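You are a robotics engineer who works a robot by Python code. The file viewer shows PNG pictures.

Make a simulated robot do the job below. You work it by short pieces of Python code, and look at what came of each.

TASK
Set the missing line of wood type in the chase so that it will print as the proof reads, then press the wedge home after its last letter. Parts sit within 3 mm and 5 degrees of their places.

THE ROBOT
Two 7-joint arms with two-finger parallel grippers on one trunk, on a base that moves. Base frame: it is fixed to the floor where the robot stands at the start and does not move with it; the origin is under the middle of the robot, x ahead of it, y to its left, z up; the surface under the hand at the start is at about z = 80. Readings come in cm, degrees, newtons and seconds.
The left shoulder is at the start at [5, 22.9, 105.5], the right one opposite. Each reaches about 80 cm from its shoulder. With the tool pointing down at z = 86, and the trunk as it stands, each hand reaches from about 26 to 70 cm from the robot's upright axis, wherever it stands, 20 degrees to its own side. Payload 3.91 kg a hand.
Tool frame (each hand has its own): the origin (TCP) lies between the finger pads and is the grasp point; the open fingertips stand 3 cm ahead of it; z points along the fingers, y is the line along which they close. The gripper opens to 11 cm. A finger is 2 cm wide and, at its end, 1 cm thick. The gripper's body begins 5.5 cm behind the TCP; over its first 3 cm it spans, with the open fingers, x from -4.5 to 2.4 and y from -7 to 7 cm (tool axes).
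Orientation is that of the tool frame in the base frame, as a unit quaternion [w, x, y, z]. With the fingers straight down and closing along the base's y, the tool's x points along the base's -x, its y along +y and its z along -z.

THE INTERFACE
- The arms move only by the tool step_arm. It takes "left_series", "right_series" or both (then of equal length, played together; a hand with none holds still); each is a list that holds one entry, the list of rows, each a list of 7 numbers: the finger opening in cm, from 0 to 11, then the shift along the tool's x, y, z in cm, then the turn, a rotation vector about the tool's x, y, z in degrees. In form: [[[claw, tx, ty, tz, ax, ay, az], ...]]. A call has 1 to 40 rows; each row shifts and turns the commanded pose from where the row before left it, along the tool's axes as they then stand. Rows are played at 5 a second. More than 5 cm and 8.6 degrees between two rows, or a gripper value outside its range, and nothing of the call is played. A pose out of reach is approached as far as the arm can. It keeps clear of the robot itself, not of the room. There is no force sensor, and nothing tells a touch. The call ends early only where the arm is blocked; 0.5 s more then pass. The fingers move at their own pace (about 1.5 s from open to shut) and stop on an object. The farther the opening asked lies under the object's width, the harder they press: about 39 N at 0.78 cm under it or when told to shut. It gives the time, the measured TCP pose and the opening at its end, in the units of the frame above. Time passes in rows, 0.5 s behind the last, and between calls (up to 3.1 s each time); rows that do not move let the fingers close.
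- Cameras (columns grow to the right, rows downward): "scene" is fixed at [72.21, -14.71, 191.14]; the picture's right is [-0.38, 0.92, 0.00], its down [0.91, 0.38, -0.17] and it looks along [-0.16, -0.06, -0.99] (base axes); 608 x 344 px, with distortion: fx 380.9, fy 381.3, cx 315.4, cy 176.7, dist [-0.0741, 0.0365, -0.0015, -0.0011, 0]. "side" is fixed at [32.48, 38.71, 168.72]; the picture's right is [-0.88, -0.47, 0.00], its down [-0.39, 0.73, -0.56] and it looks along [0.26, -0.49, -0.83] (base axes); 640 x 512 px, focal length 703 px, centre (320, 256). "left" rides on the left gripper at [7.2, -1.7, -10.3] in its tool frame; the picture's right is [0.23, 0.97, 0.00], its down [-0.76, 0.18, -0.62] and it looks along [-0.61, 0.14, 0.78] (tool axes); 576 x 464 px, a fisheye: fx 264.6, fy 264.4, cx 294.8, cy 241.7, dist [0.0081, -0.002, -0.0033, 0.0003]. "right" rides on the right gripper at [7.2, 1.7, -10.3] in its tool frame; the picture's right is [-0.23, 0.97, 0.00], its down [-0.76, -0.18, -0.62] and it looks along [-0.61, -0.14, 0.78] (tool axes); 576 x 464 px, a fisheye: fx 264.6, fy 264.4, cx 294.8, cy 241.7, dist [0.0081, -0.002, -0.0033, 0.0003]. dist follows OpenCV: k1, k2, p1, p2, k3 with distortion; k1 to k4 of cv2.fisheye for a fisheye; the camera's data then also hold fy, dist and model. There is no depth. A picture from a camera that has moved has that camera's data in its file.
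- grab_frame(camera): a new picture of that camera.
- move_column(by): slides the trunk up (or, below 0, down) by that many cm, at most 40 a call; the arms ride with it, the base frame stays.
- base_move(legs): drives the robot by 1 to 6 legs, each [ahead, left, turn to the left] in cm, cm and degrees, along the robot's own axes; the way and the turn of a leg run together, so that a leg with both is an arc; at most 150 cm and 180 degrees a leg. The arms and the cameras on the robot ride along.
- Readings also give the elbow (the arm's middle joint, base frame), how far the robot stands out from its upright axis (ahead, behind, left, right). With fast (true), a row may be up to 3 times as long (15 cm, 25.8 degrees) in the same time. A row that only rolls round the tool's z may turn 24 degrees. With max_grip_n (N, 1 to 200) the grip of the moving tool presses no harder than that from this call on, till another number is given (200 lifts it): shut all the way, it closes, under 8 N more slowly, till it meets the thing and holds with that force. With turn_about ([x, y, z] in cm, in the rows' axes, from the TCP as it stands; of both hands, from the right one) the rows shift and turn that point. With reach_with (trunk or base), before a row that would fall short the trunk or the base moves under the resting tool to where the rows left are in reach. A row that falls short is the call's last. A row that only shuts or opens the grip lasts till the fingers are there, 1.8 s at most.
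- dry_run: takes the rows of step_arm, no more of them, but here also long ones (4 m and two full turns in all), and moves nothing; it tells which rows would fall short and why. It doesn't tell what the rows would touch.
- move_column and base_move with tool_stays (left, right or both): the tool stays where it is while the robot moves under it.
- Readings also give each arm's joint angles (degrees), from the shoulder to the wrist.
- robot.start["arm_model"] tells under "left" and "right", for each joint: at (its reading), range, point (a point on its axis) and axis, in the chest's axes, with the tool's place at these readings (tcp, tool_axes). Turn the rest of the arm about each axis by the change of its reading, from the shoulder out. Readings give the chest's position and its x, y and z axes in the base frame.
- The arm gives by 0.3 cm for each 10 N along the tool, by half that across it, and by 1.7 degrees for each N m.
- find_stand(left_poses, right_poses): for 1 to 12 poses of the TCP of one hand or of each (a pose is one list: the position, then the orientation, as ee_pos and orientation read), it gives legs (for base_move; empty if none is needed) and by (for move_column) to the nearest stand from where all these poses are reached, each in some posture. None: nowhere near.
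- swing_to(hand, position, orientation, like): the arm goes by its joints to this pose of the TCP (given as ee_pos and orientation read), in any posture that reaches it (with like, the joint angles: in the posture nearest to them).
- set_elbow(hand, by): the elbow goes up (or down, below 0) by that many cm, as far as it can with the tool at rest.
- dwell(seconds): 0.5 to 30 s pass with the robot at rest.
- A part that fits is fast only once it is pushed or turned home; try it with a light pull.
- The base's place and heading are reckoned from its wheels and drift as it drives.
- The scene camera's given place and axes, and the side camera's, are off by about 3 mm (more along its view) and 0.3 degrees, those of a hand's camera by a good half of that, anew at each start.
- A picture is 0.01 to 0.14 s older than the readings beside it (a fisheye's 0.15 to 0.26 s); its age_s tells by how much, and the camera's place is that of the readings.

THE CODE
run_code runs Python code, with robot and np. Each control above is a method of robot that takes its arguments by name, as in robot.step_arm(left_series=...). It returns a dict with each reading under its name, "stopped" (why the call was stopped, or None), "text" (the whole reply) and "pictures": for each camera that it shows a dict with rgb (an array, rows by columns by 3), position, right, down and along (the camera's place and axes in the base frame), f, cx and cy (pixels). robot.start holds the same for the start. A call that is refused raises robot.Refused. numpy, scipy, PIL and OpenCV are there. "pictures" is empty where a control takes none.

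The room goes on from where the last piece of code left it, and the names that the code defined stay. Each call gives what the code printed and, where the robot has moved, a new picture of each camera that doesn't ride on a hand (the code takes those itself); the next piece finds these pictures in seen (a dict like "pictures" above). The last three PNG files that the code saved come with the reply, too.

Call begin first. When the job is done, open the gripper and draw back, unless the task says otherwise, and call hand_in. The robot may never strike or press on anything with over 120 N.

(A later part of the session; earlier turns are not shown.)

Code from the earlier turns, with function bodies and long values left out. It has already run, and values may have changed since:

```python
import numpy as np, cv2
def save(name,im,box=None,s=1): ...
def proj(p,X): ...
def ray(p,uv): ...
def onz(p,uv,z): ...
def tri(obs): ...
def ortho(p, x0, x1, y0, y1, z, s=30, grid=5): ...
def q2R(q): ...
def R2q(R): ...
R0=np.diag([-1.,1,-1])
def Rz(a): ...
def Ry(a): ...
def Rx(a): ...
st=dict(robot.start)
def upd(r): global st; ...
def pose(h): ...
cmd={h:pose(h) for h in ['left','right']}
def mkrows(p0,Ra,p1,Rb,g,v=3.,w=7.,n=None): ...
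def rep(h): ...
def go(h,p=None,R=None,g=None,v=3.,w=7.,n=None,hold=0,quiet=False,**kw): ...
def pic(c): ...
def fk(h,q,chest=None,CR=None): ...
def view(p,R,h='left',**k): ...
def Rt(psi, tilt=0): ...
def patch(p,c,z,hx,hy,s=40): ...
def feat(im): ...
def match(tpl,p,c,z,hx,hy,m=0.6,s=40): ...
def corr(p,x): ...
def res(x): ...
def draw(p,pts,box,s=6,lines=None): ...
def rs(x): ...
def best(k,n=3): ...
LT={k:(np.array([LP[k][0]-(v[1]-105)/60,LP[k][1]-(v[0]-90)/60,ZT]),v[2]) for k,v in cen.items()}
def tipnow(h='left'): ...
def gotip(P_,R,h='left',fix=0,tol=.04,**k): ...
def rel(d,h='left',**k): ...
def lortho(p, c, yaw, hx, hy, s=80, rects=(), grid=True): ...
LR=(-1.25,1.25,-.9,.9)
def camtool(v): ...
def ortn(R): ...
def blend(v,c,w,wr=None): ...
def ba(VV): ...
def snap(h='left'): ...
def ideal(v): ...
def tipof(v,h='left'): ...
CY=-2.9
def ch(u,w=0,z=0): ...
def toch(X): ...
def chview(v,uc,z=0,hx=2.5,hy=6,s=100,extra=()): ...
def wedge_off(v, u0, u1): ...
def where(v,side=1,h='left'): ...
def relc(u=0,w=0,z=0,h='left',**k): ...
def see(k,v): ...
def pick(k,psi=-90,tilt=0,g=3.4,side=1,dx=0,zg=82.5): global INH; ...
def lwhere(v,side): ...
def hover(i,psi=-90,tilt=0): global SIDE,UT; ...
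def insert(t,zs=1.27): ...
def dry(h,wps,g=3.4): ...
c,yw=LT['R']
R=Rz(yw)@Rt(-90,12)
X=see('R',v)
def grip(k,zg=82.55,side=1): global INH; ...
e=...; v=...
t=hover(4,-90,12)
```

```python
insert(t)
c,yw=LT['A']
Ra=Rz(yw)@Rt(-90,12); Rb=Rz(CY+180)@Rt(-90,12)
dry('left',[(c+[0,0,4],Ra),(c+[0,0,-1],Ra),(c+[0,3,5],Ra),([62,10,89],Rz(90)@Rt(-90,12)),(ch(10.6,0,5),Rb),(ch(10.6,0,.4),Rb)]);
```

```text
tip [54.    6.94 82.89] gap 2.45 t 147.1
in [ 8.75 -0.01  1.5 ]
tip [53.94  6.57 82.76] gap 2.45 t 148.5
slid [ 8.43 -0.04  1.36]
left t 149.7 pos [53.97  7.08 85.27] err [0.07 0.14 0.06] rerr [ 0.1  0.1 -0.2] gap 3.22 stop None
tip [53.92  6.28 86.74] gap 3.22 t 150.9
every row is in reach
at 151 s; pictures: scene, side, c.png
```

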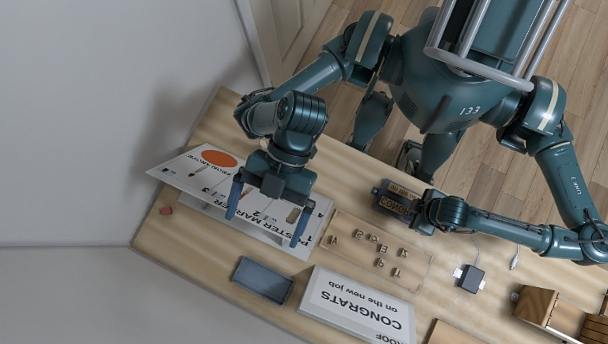

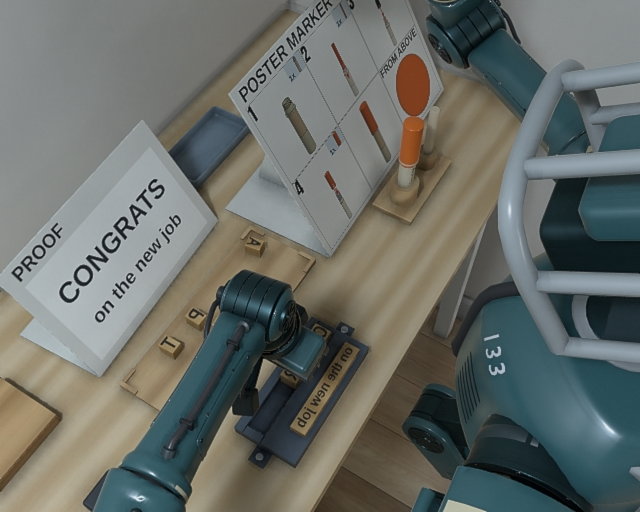

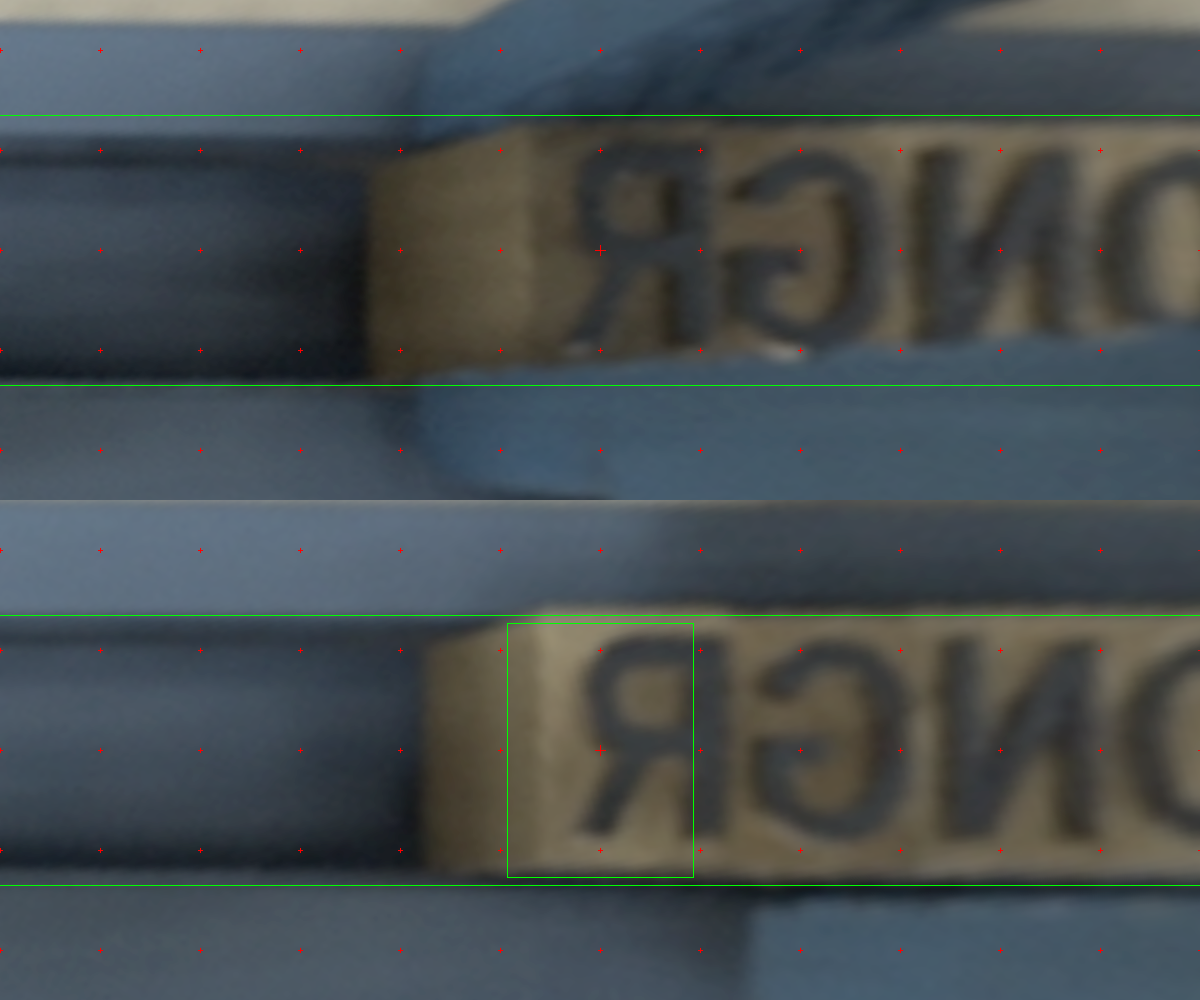

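```python
gotip(ch(7,8,5.5),Rt(0),g=3.4,hold=2); v=snap(); print(toch(v['position']))
save('c.png',chview(v,7,1.2,3,10.5,65,[(-1.27,1.27,.08-7+1.8*i,.08-7+1.8*(i+1)) for i in range(5)]))
c,yw=LT['A']; R=Rz(yw)@Rt(-90,12)
gotip(c+[-1,6,5],R)
off=Rz(yw)@np.array([0,-.3,0])
gotip(c+off+[0,0,3],R,v=2)
gotip(c+off+[0,0,.7],R,v=1,hold=2)
v=snap(); X=see('A',v); print(X,X+off-tipof(v))
save('a.png',lortho(v,c+[0,0,-.2],yw,4,4,100,[LR]))
```

```text
tip [61.74  4.56 87.44] err [-0.04  0.08 -0.06] rerr [-0.1  0.1  0. ] gap 3.41 t 154.3
[ 5.03  0.75 18.36]
tip [68.07 -3.47 88.37] err [-0.05 -0.03 -0.1 ] rerr [ 0.2 -0.2 -0.1] gap 3.41 t 157.2
tip [69.19 -9.76 86.49] err [ 0.04 -0.02  0.02] rerr [ 0.3 -0.1 -0.1] gap 3.41 t 158.4
tip [69.16 -9.79 84.3 ] err [ 0.   -0.06  0.13] rerr [ 0.2 -0.  -0.1] gap 3.41 t 159.5
[69.06894693 -9.47598245 83.46885541] [-0.05959488  0.01031367 -0.73396848]
at 160 s; pictures: scene, side, c.png, a.png
```

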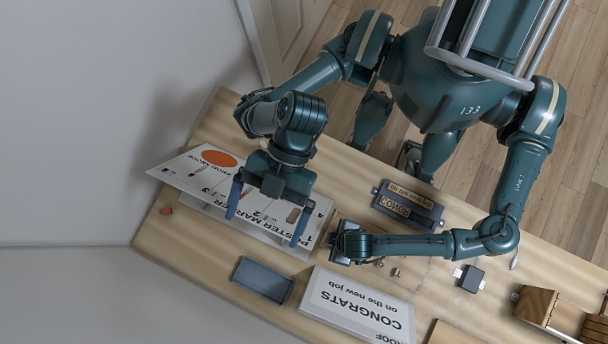

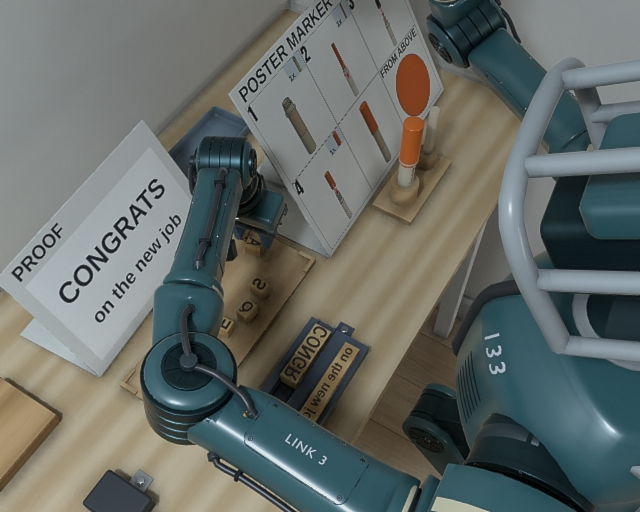

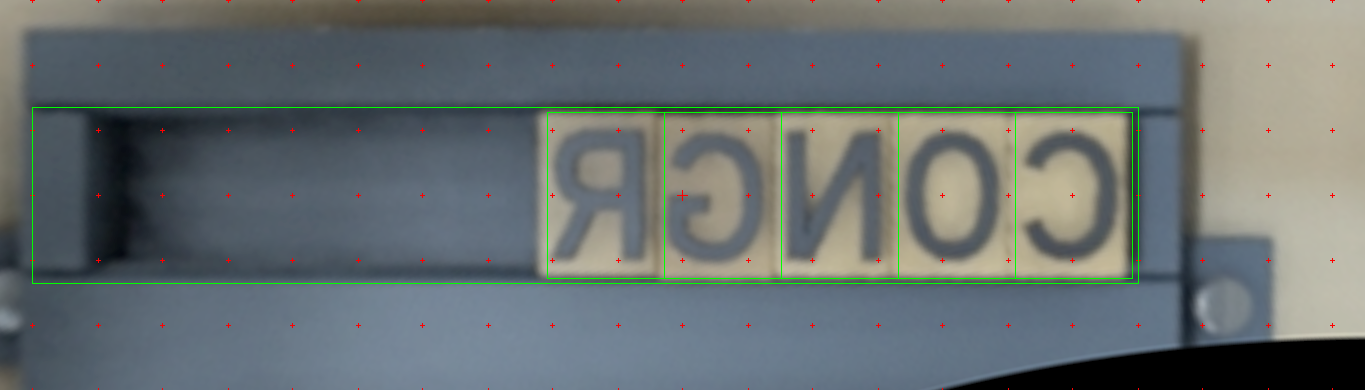

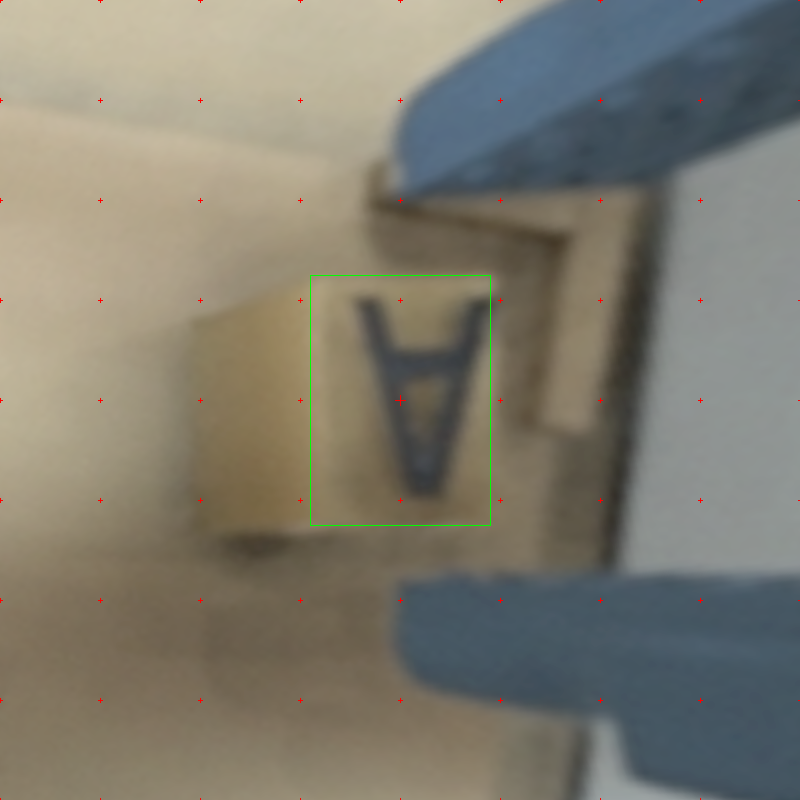

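```python
PW=1.822
rel([-.04,0,82.52-tipof(v)[2]*.5-.5*(c[2]+.7)],v=.45,hold=1)
grip('A')
gotip(c+[-1,4,5],R)
gotip([62,10,89],Rz(90)@Rt(-90,12),w=8)
def hover(i,psi=-90,tilt=0,turn=0):
    global UT,SIDE
    R=Rz(CY+turn)@Rt(psi,tilt); UT=.1+PW*(i+.5); SIDE=1 if R[1,0]>0 else -1
    d=R@INH
    gotip(ch(UT+.4,0,5.6)-d,R,v=2.5,w=8)
    gotip(ch(UT+.4,0,2.45)-d,R,v=1,hold=2)
    for j in range(4):
        v=snap(); t=lwhere(v,SIDE); print('letter',t,'target u',round(UT,2))
        if abs(t[1])<.06 or j==3: break
        relc(0,-t[1]*.8,0,hold=1)
    save('b.png',chview(v,t[0],.45,3.5,6,100))
    return t
t=hover(5,-90,12,180); print(st['left_joint angles'])
```

```text
tip [69.12 -9.9  82.51] gap 3.41 t 160.6
left t 162.2 pos [69.01 -9.42 85.02] err [ 0.   -0.18  0.02] rerr [ 0.2 -0.  -0.1] gap 2.42 stop None
in hand [ 0.16  0.   -0.79] tip [69.07 -9.88 82.51]
tip [69.13 -9.17 86.49] gap 2.42 t 163.4
tip [68.02 -5.5  88.59] err [-0.1  -0.06  0.12] rerr [ 0.2 -0.  -0.1] gap 2.42 t 164.3
tip [62.02  9.88 88.98] err [ 0.02 -0.12 -0.02] rerr [-0.1 -0.3  0.2] gap 2.42 t 166.9
tip [53.9   8.74 86.92] err [-0.09  0.01  0.06] rerr [ 0.  -0.   0.1] gap 2.42 t 169.6
tip [53.88  8.66 83.77] err [-0.1  -0.07  0.06] rerr [-0.1  0.1 -0. ] gap 2.42 t 171.4
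letter [10.5   0.11  2.48] target u 10.12
tip [53.88  8.65 83.78] gap 2.42 t 171.9
letter [1.049e+01 1.000e-02 2.490e+00] target u 10.12
[126.5, 12.6, -127.7, 117.9, 112.8, -64.0, 172.5]
at 172 s; pictures: scene, side, a.png, b.png
```

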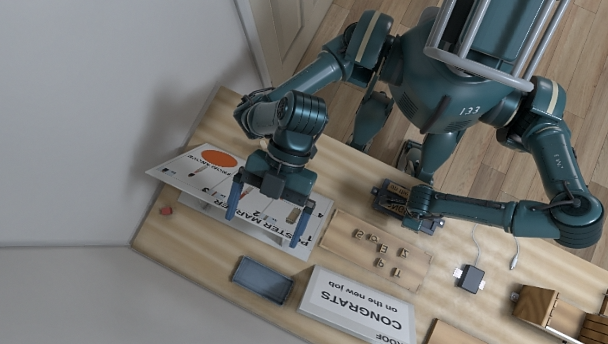

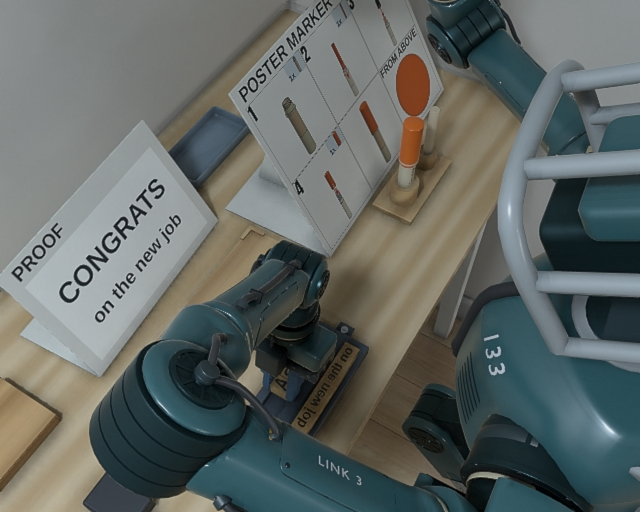

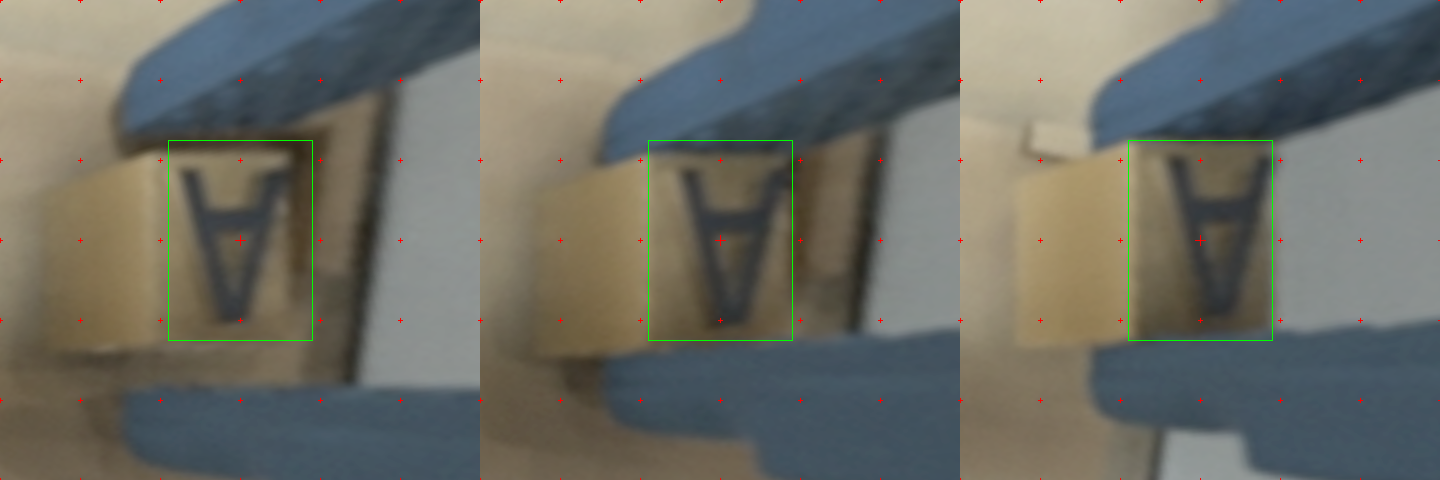

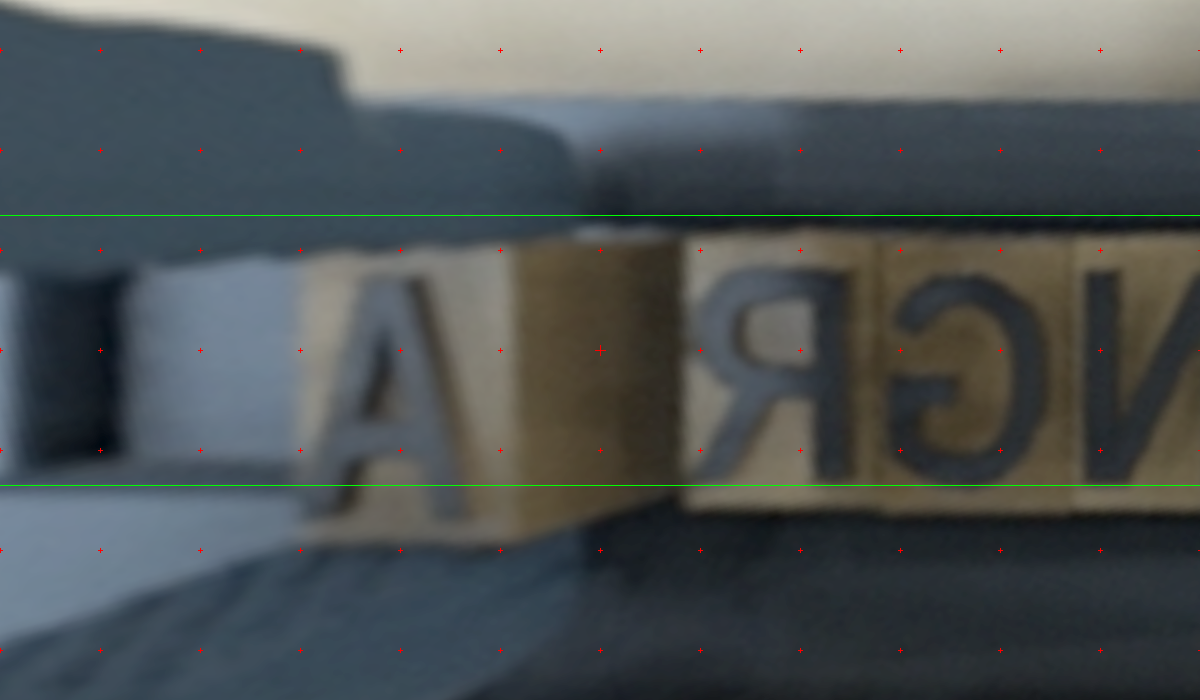

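```python
relc(0,.02,1.42-t[2],v=.35,hold=2)
v=snap(); t=lwhere(v,SIDE); print('in',t); i1=chview(v,UT,1.25,2.5,6,100)
assert t[2]<1.75
relc(-.5,0,min(0,1.35-t[2]),v=.15,hold=1)
v=snap(); print('slid',lwhere(v,SIDE))
save('c.png',np.vstack([i1,chview(v,UT,1.25,2.5,6,100)]))
```

```text
tip [53.95  8.58 82.39] gap 2.42 t 173.2
in [10.45  0.02  1.21]
tip [53.73  8.11 82.62] gap 2.42 t 174.3
slid [9.96 0.01 1.32]
at 174 s; pictures: scene, side, c.png
```

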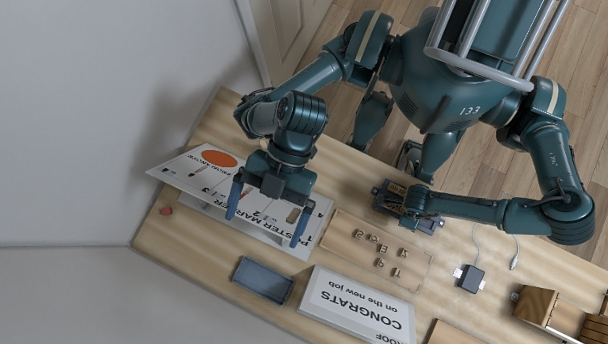

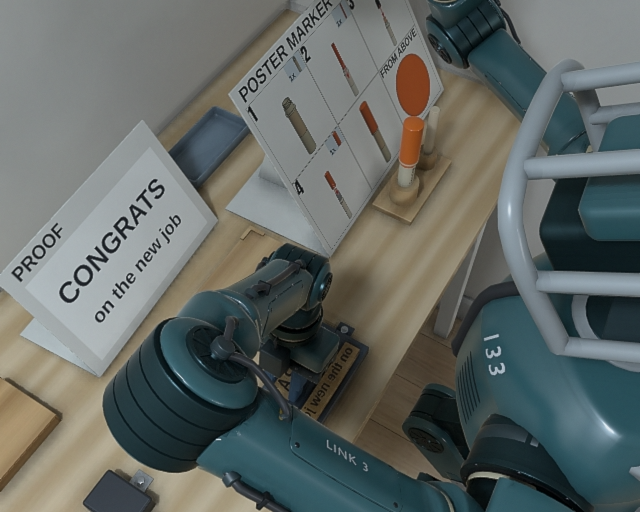

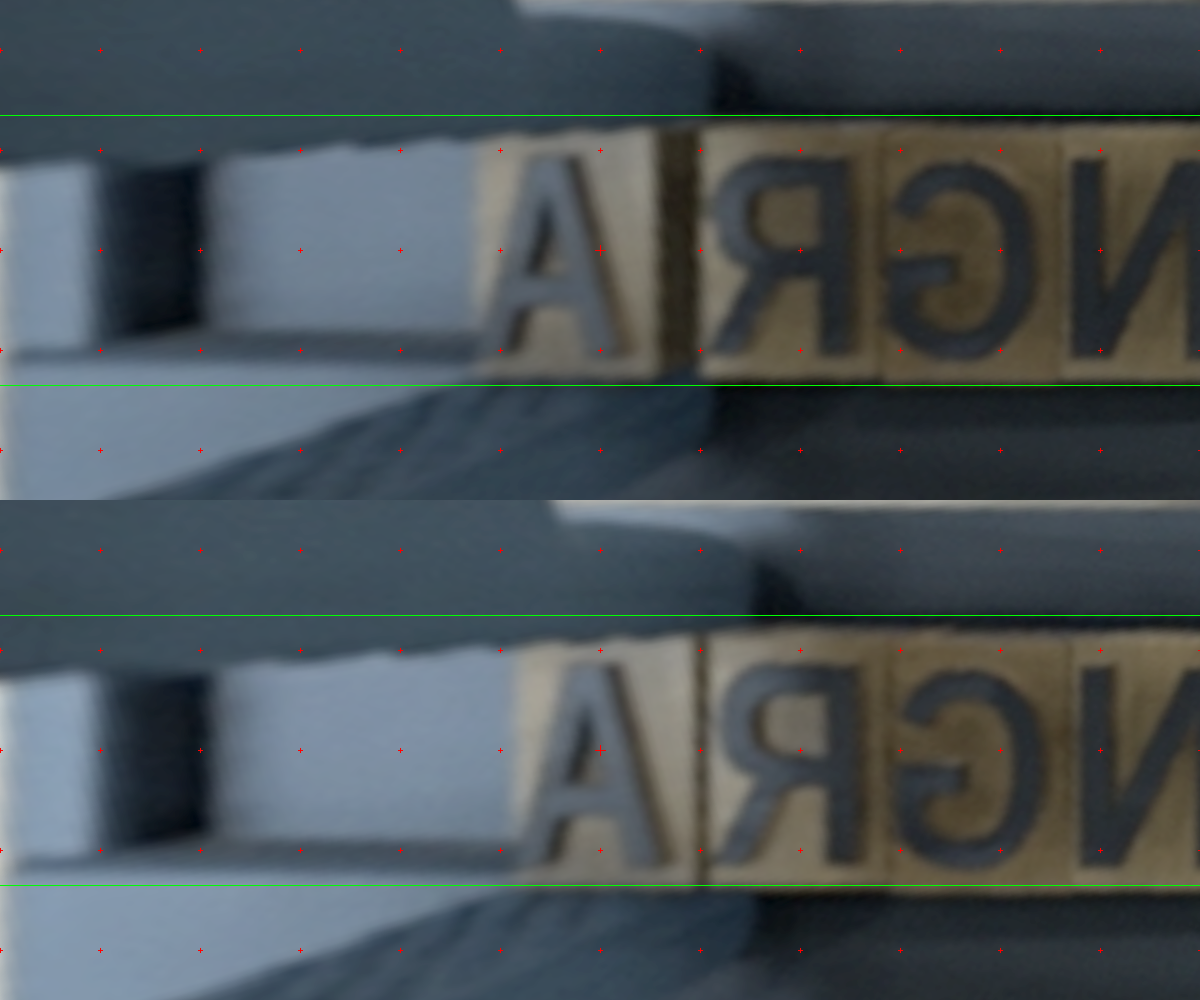

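```python
relc(-.14,0,0,hold=2)
go('left',g=3.2,hold=3)
relc(0,0,4.5,v=1,hold=1)
v=snap(); save('c.png',chview(v,UT,1.25,2.5,6,100))
gotip([63,10,89],Rt(0),w=8)
pick('T'); t=hover(6)
```

```text
tip [53.81  8.12 82.38] gap 2.42 t 175.0
left t 176.2 pos [53.87  7.51 85.06] err [-0.04 -0.07 -0.08] rerr [-0.1 -0.3  0.1] gap 3.23 stop None
tip [53.73  7.96 87.03] gap 3.23 t 177.6
tip [62.74  9.96 88.89] err [-0.26 -0.04 -0.11] rerr [ 0.  -0.2  0. ] gap 3.23 t 180.3
tip [70.55 10.24 87.43] err [ 0.05 -0.15 -0.04] rerr [ 0.2  0.3 -0.1] gap 3.44 t 183.0
tip [70.56 10.32 83.97] err [ 0.06 -0.06 -0.1 ] rerr [0.1 0.2 0. ] gap 3.44 t 184.1
hover err [ 0.08  0.08 -0.55]
tip [70.44 10.33 82.37] gap 3.44 t 185.2
left t 186.8 pos [70.39 10.32 84.94] err [-0.11 -0.09 -0.14] rerr [0.1 0.1 0. ] gap 2.42 stop None
in hand [-0.21  0.   -0.8 ] tip [70.45 10.42 82.45]
tip [70.46 10.33 86.49] gap 2.42 t 188.1
tip [54.06 10.59 86.78] err [-0.02  0.15 -0.02] rerr [-0.2  0.1  0.1] gap 2.42 t 190.0
tip [54.13 10.38 83.4 ] err [ 0.05 -0.06 -0.25] rerr [-0.2  0.1  0.1] gap 2.42 t 191.2
letter [12.3  -0.02  2.29] target u 11.94
at 191 s; pictures: scene, side, c.png, a.png, b.png
```

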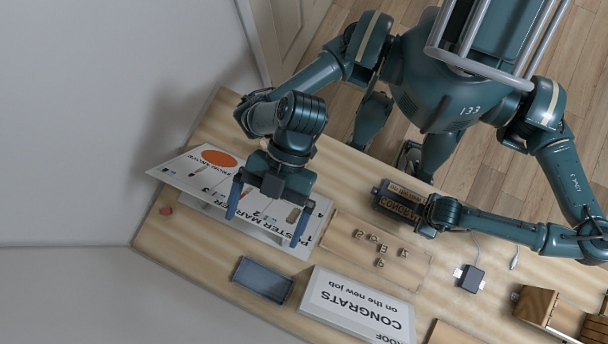

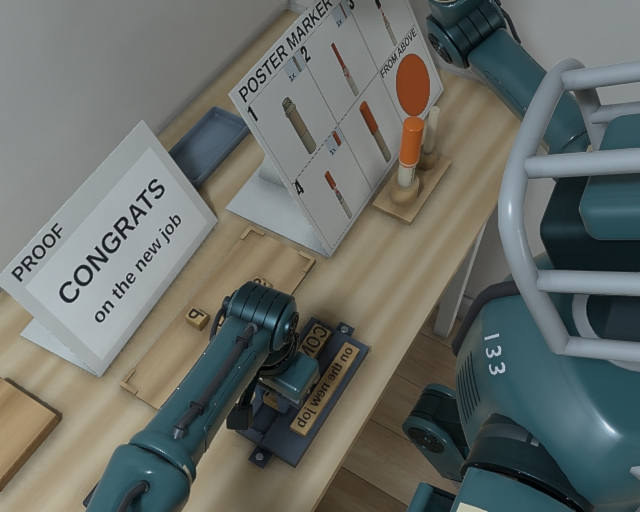

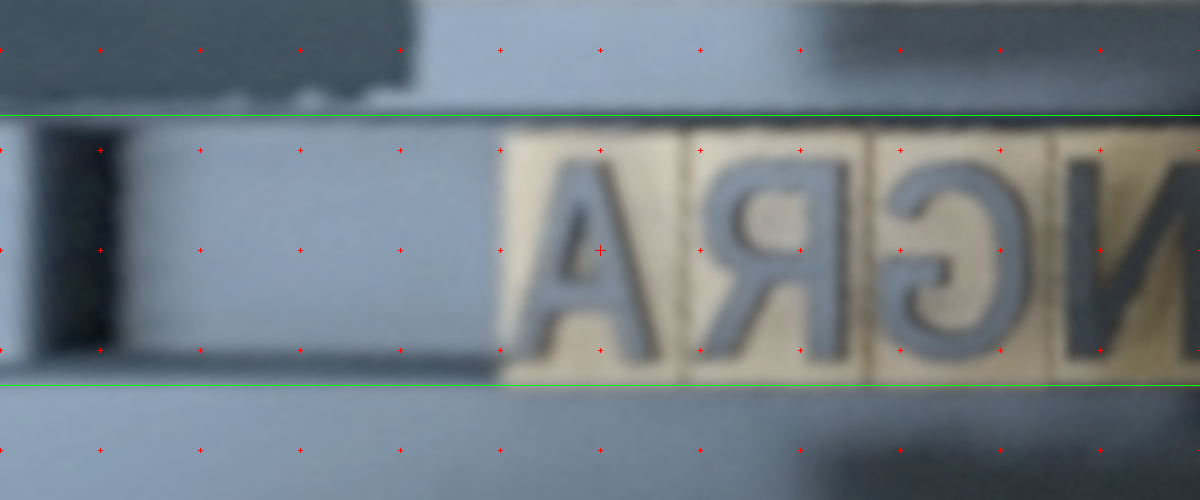

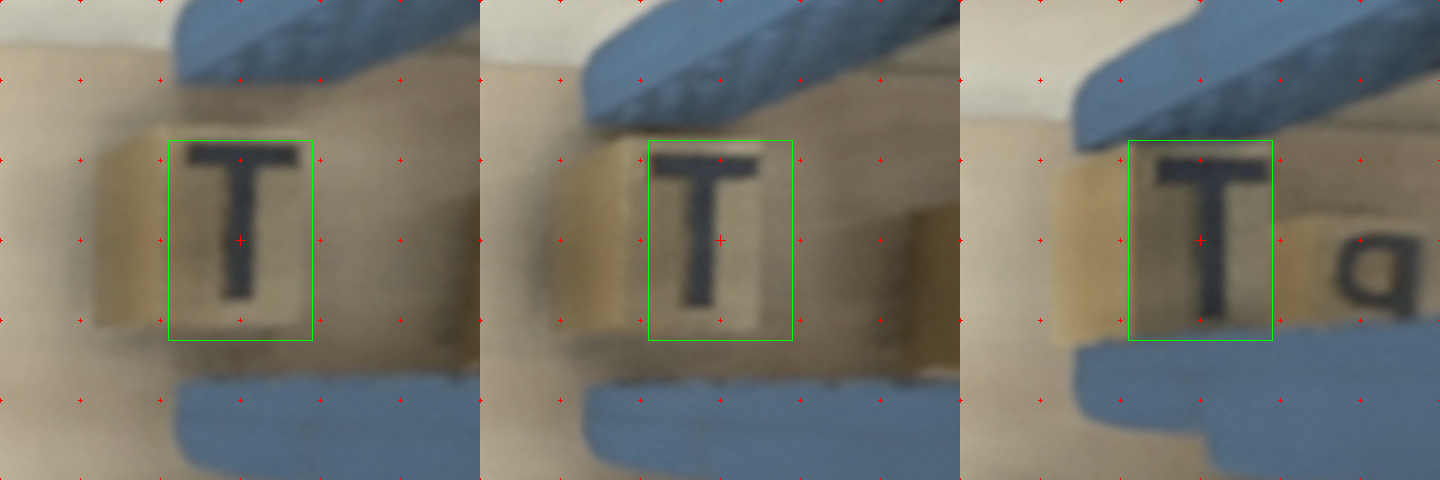

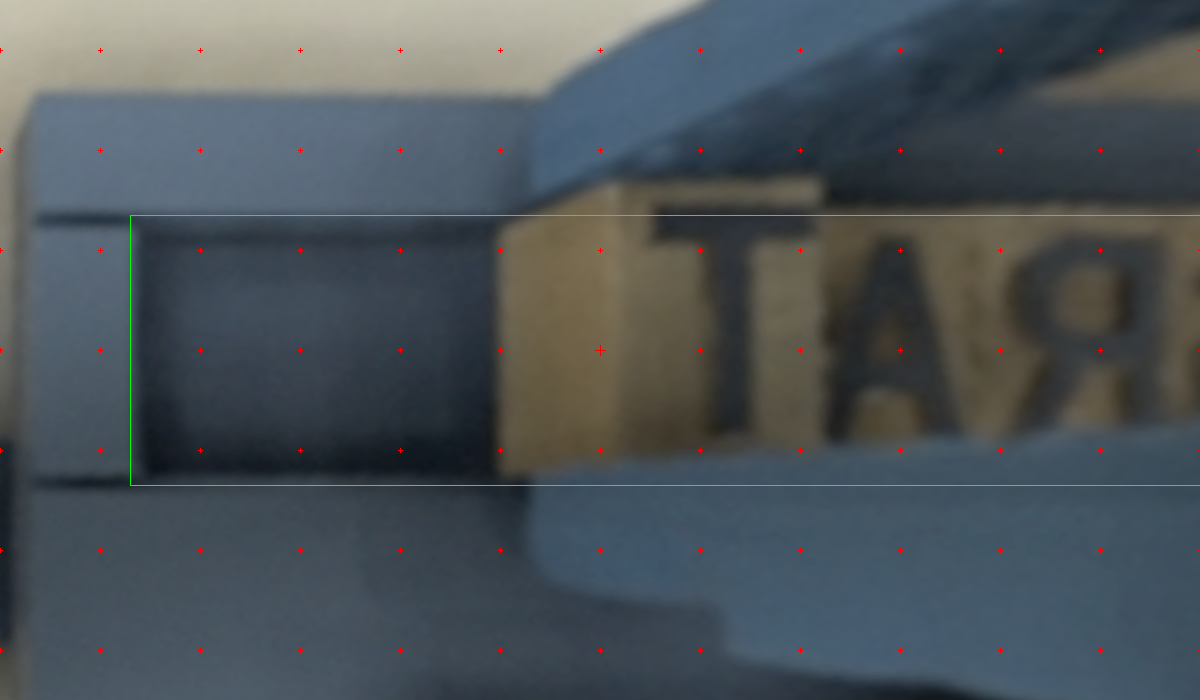

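```python
t[2]=2.37
insert(t)
pick('S'); t=hover(7)
```

```text
tip [54.07 10.44 82.54] gap 2.42 t 192.3
in [12.31 -0.08  1.37]
tip [54.08  9.9  82.53] gap 2.42 t 193.4
slid [11.85 -0.06  1.34]
left t 194.6 pos [54.03  9.88 85.07] err [ 0.02 -0.06 -0.13] rerr [-0.2 -0.1  0.1] gap 3.21 stop None
tip [54.02  9.89 86.68] gap 3.21 t 195.8
tip [64.79 -3.52 87.38] err [-0.01 -0.08 -0.09] rerr [ 0.3 -0.   0.1] gap 3.45 t 197.5
tip [64.62 -3.52 83.88] err [-0.18 -0.08 -0.19] rerr [ 0.1 -0.2 -0.1] gap 3.45 t 198.5
hover err [ 0.14  0.09 -0.45]
tip [64.89 -3.52 84.06] gap 3.45 t 199.2
hover err [ 0.06 -0.12 -0.54]
tip [64.88 -3.6  83.91] gap 3.45 t 199.7
hover err [ 0.01 -0.04 -0.48]
tip [64.81 -3.64 82.28] gap 3.45 t 200.8
left t 202.4 pos [64.91 -3.49 84.99] err [-0.05  0.02 -0.12] rerr [ 0.2 -0.3 -0.1] gap 2.43 stop None
in hand [-0.24  0.   -0.78] tip [64.97 -3.45 82.47]
tip [64.77 -3.48 86.56] gap 2.43 t 203.6
tip [54.01 12.34 86.72] err [-0.16  0.04 -0.1 ] rerr [-0.1 -0.2 -0.3] gap 2.43 t 206.2
tip [54.24 12.22 83.63] err [ 0.07 -0.07 -0.04] rerr [-0.2 -0.2 -0.2] gap 2.43 t 207.5
letter [14.17  0.07  2.34] target u 13.77
tip [54.17 12.17 83.53] gap 2.43 t 208.0
letter [1.413e+01 1.000e-02 2.350e+00] target u 13.77
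at 208 s; pictures: scene, side, c.png, a.png, b.png
```

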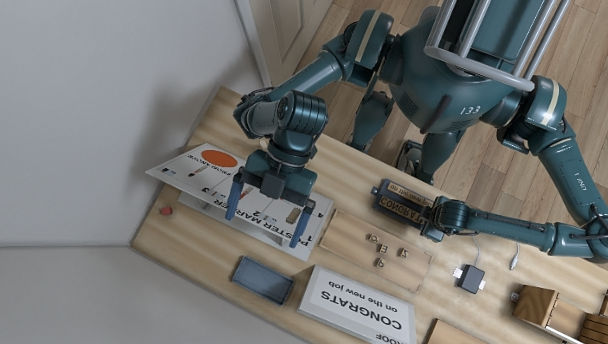

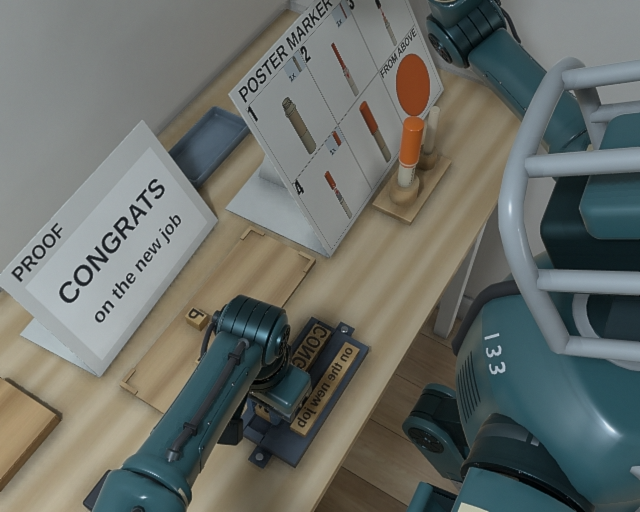

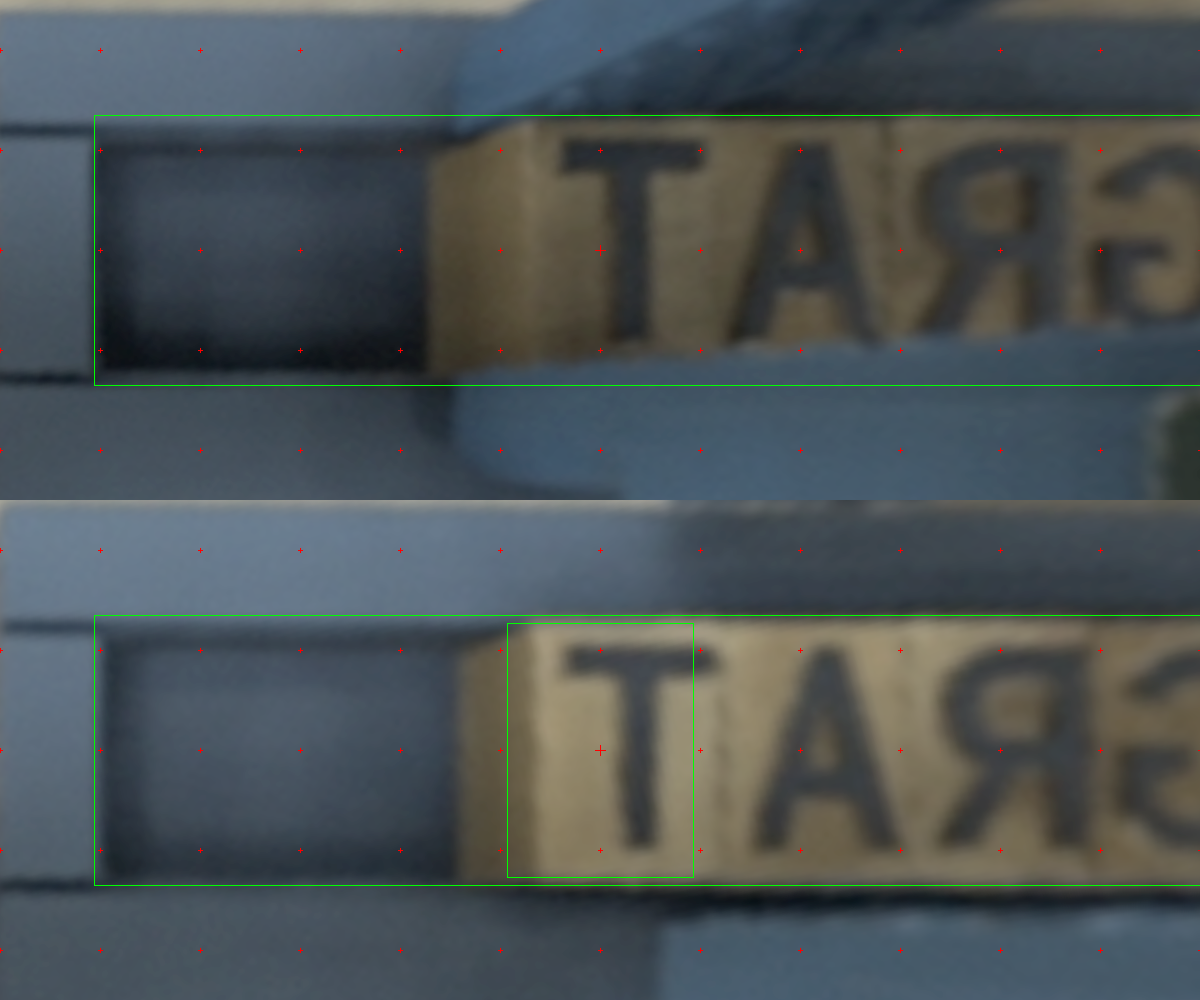

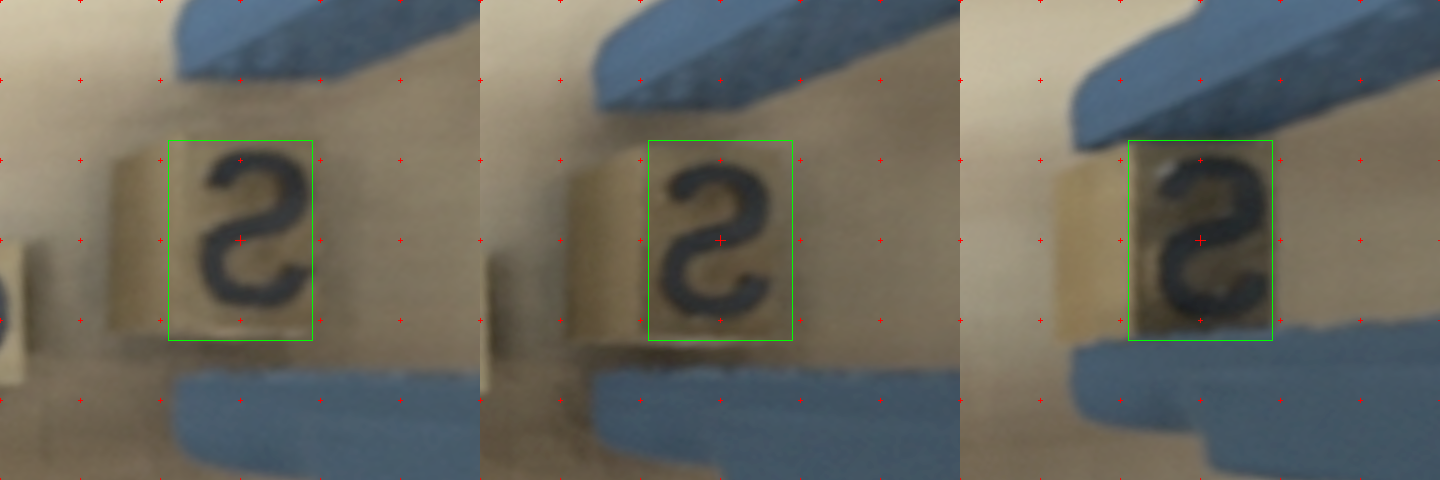

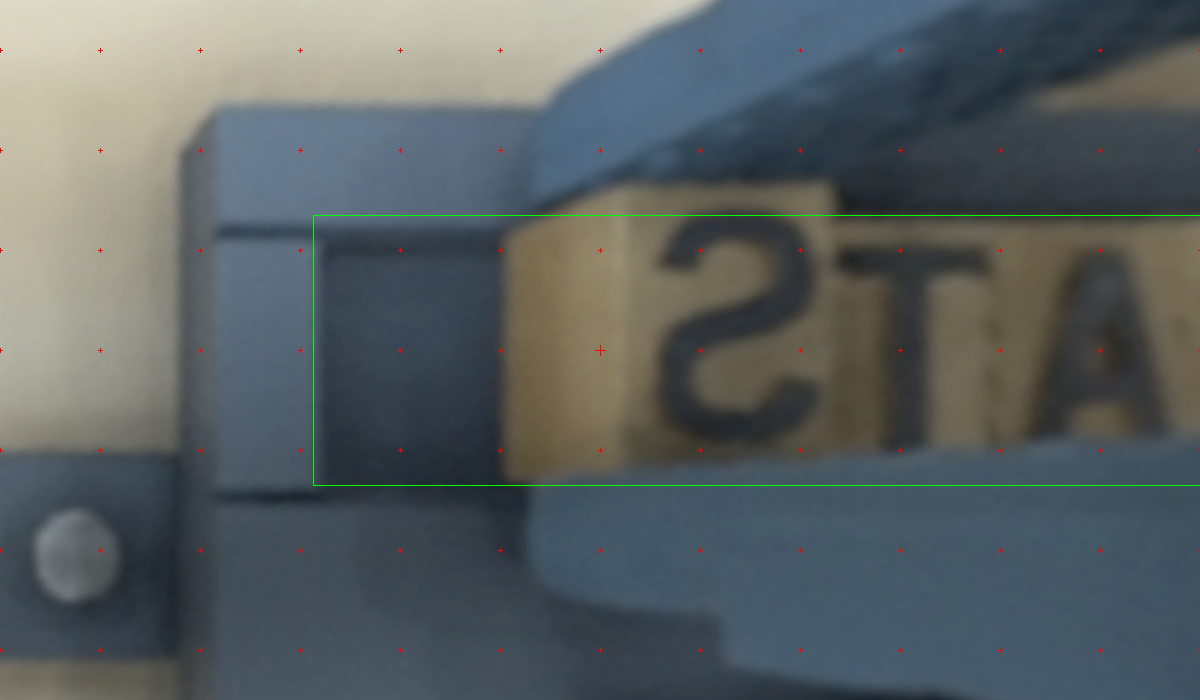

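```python
insert(t)
gotip(ch(10,8,5.5),Rt(0),g=3.4,hold=2); v=snap(); print(toch(v['position']))
save('a.png',chview(v,8.5,1.25,6.5,10.5,65,[(-1.27,1.27,.1-8.5+1.82*i,.1-8.5+1.82*(i+1)) for i in range(8)]))
gotip(ch(17.5,7.5,4.5),Rt(0),hold=2); v=snap(); print(toch(v['position'])); vend=v
save('b.png',np.hstack([chview(v,15.5,0,3,3,110),chview(v,15.5,1.25,3,3,110)]))
```

```text
tip [54.16 12.38 82.54] gap 2.43 t 209.1
in [1.419e+01 1.000e-02 1.380e+00]
tip [54.09 11.66 82.65] gap 2.43 t 210.2
slid [13.62 -0.04  1.42]
left t 211.4 pos [54.03 11.63 85.2 ] err [-0.   -0.1  -0.03] rerr [-0.  -0.2 -0.2] gap 3.21 stop None
tip [54.05 11.65 86.56] gap 3.21 t 212.7
tip [61.88  7.32 87.52] err [-0.06 -0.16  0.02] rerr [0.1 0.2 0.2] gap 3.43 t 216.0
[ 7.8   0.79 18.43]
tip [61.9  14.98 86.49] err [ 0.09 -0.02 -0.01] rerr [0.  0.1 0. ] gap 3.43 t 217.1
[15.48  0.33 17.43]
at 217 s; pictures: scene, side, c.png, a.png, b.png
```

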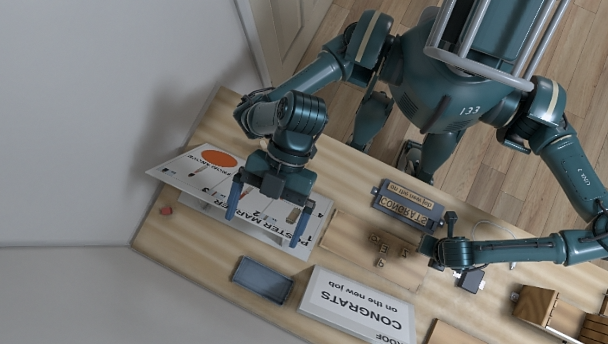

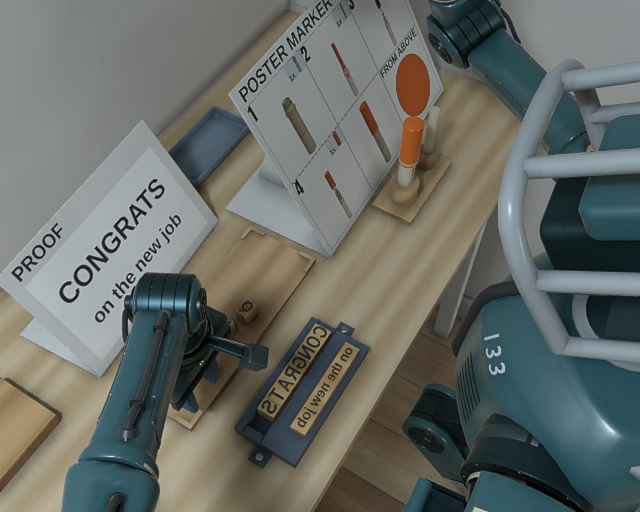

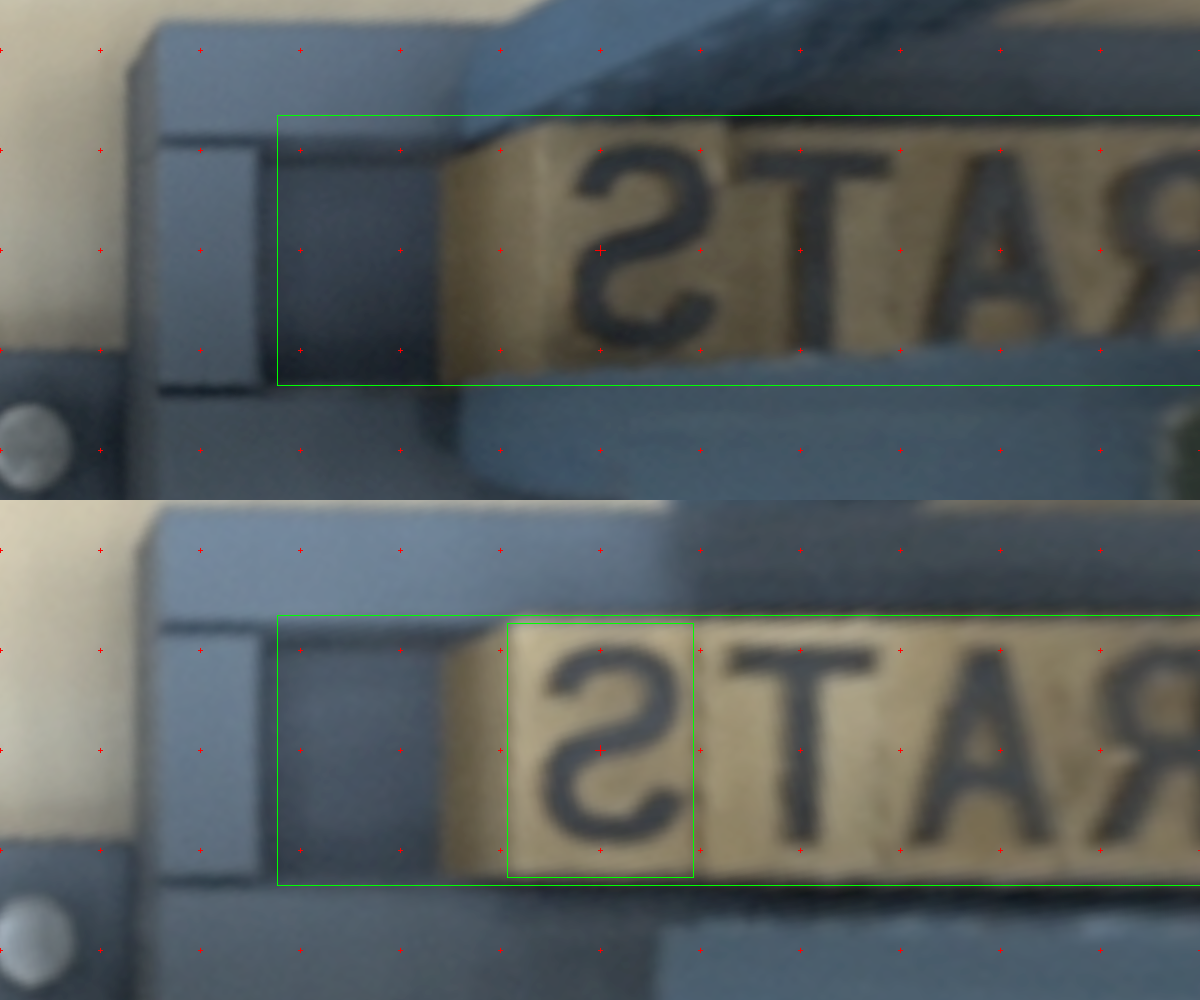

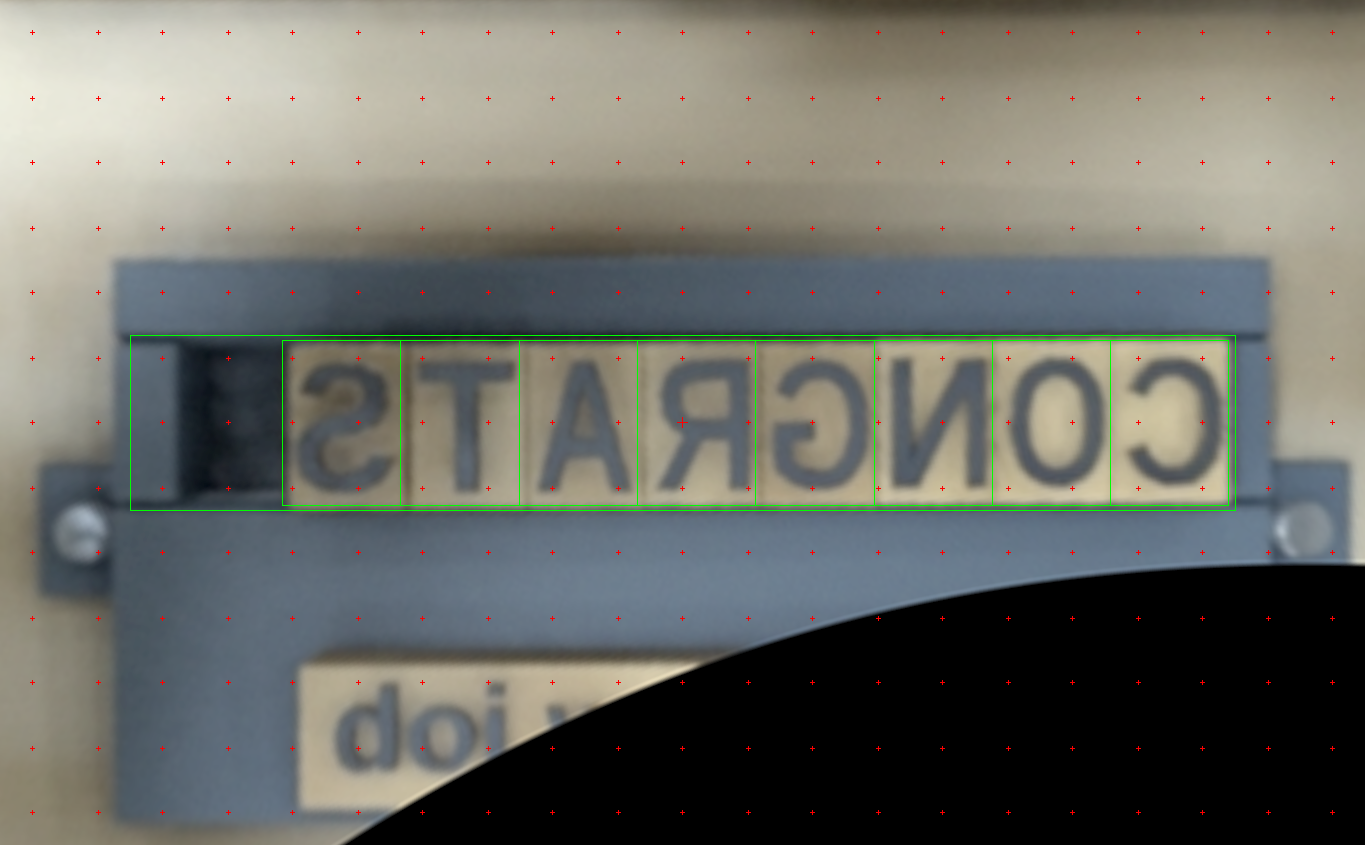

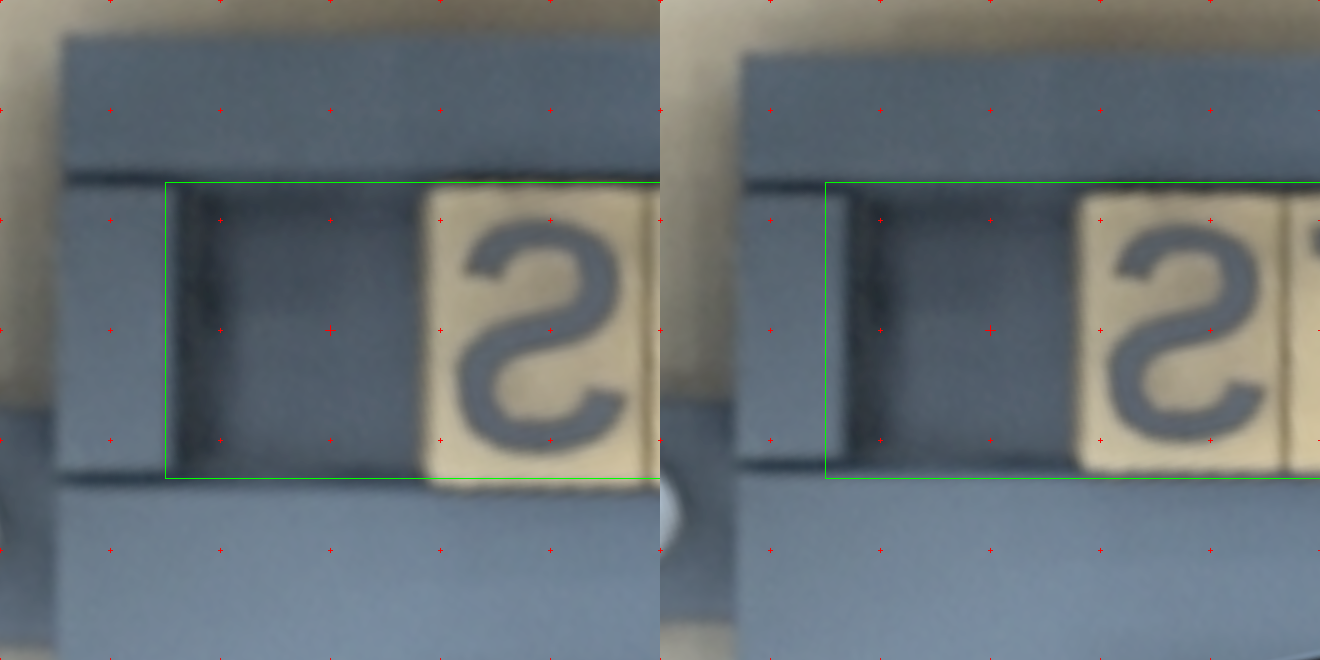

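```python
go('left',[60,24,100],R0)
r=upd(robot.move_column(by=22)); print(r['text'])
for h in cmd: cmd[h]=pose(h)
```

```text
left t 218.7 pos [60.03 23.99 99.84] err [ 0.03 -0.01 -0.16] rerr [0.  0.1 0. ] gap 3.43 stop None
time: 222.0
left_ee_pos: [60.11, 24.0, 121.73]
left_orientation: [-0.002, 0.0, 1.0, 0.001]
left_finger_gap: 3.43
left_joint angles: [131.7, 52.5, -116.5, 109.9, 115.5, -89.8, 51.5]
left_elbow: [39.92, 46.21, 140.29]
right_ee_pos: [71.28, -23.9, 148.02]
right_orientation: [0.499, 0.0, 0.867, -0.001]
right_finger_gap: 11.01
right_joint angles: [94.2, 30.1, -29.0, 97.9, -136.4, 112.8, -148.3]
right_elbow: [51.36, -37.74, 130.95]
trunk travel left (down, up): [-49.5, 0.8]
robot x, y, heading: [18.96, 0.19, -0.1]
stands out: [55.1, 29.5, 53.5, 44.8]
chest position: [19.23, -0.05, 127.21]
chest axes: [[1.0, -0.0003, -0.0002], [0.0003, 1.0, -0.0001], [0.0002, 0.0001, 1.0]]
at 222 s; pictures: scene, side
```

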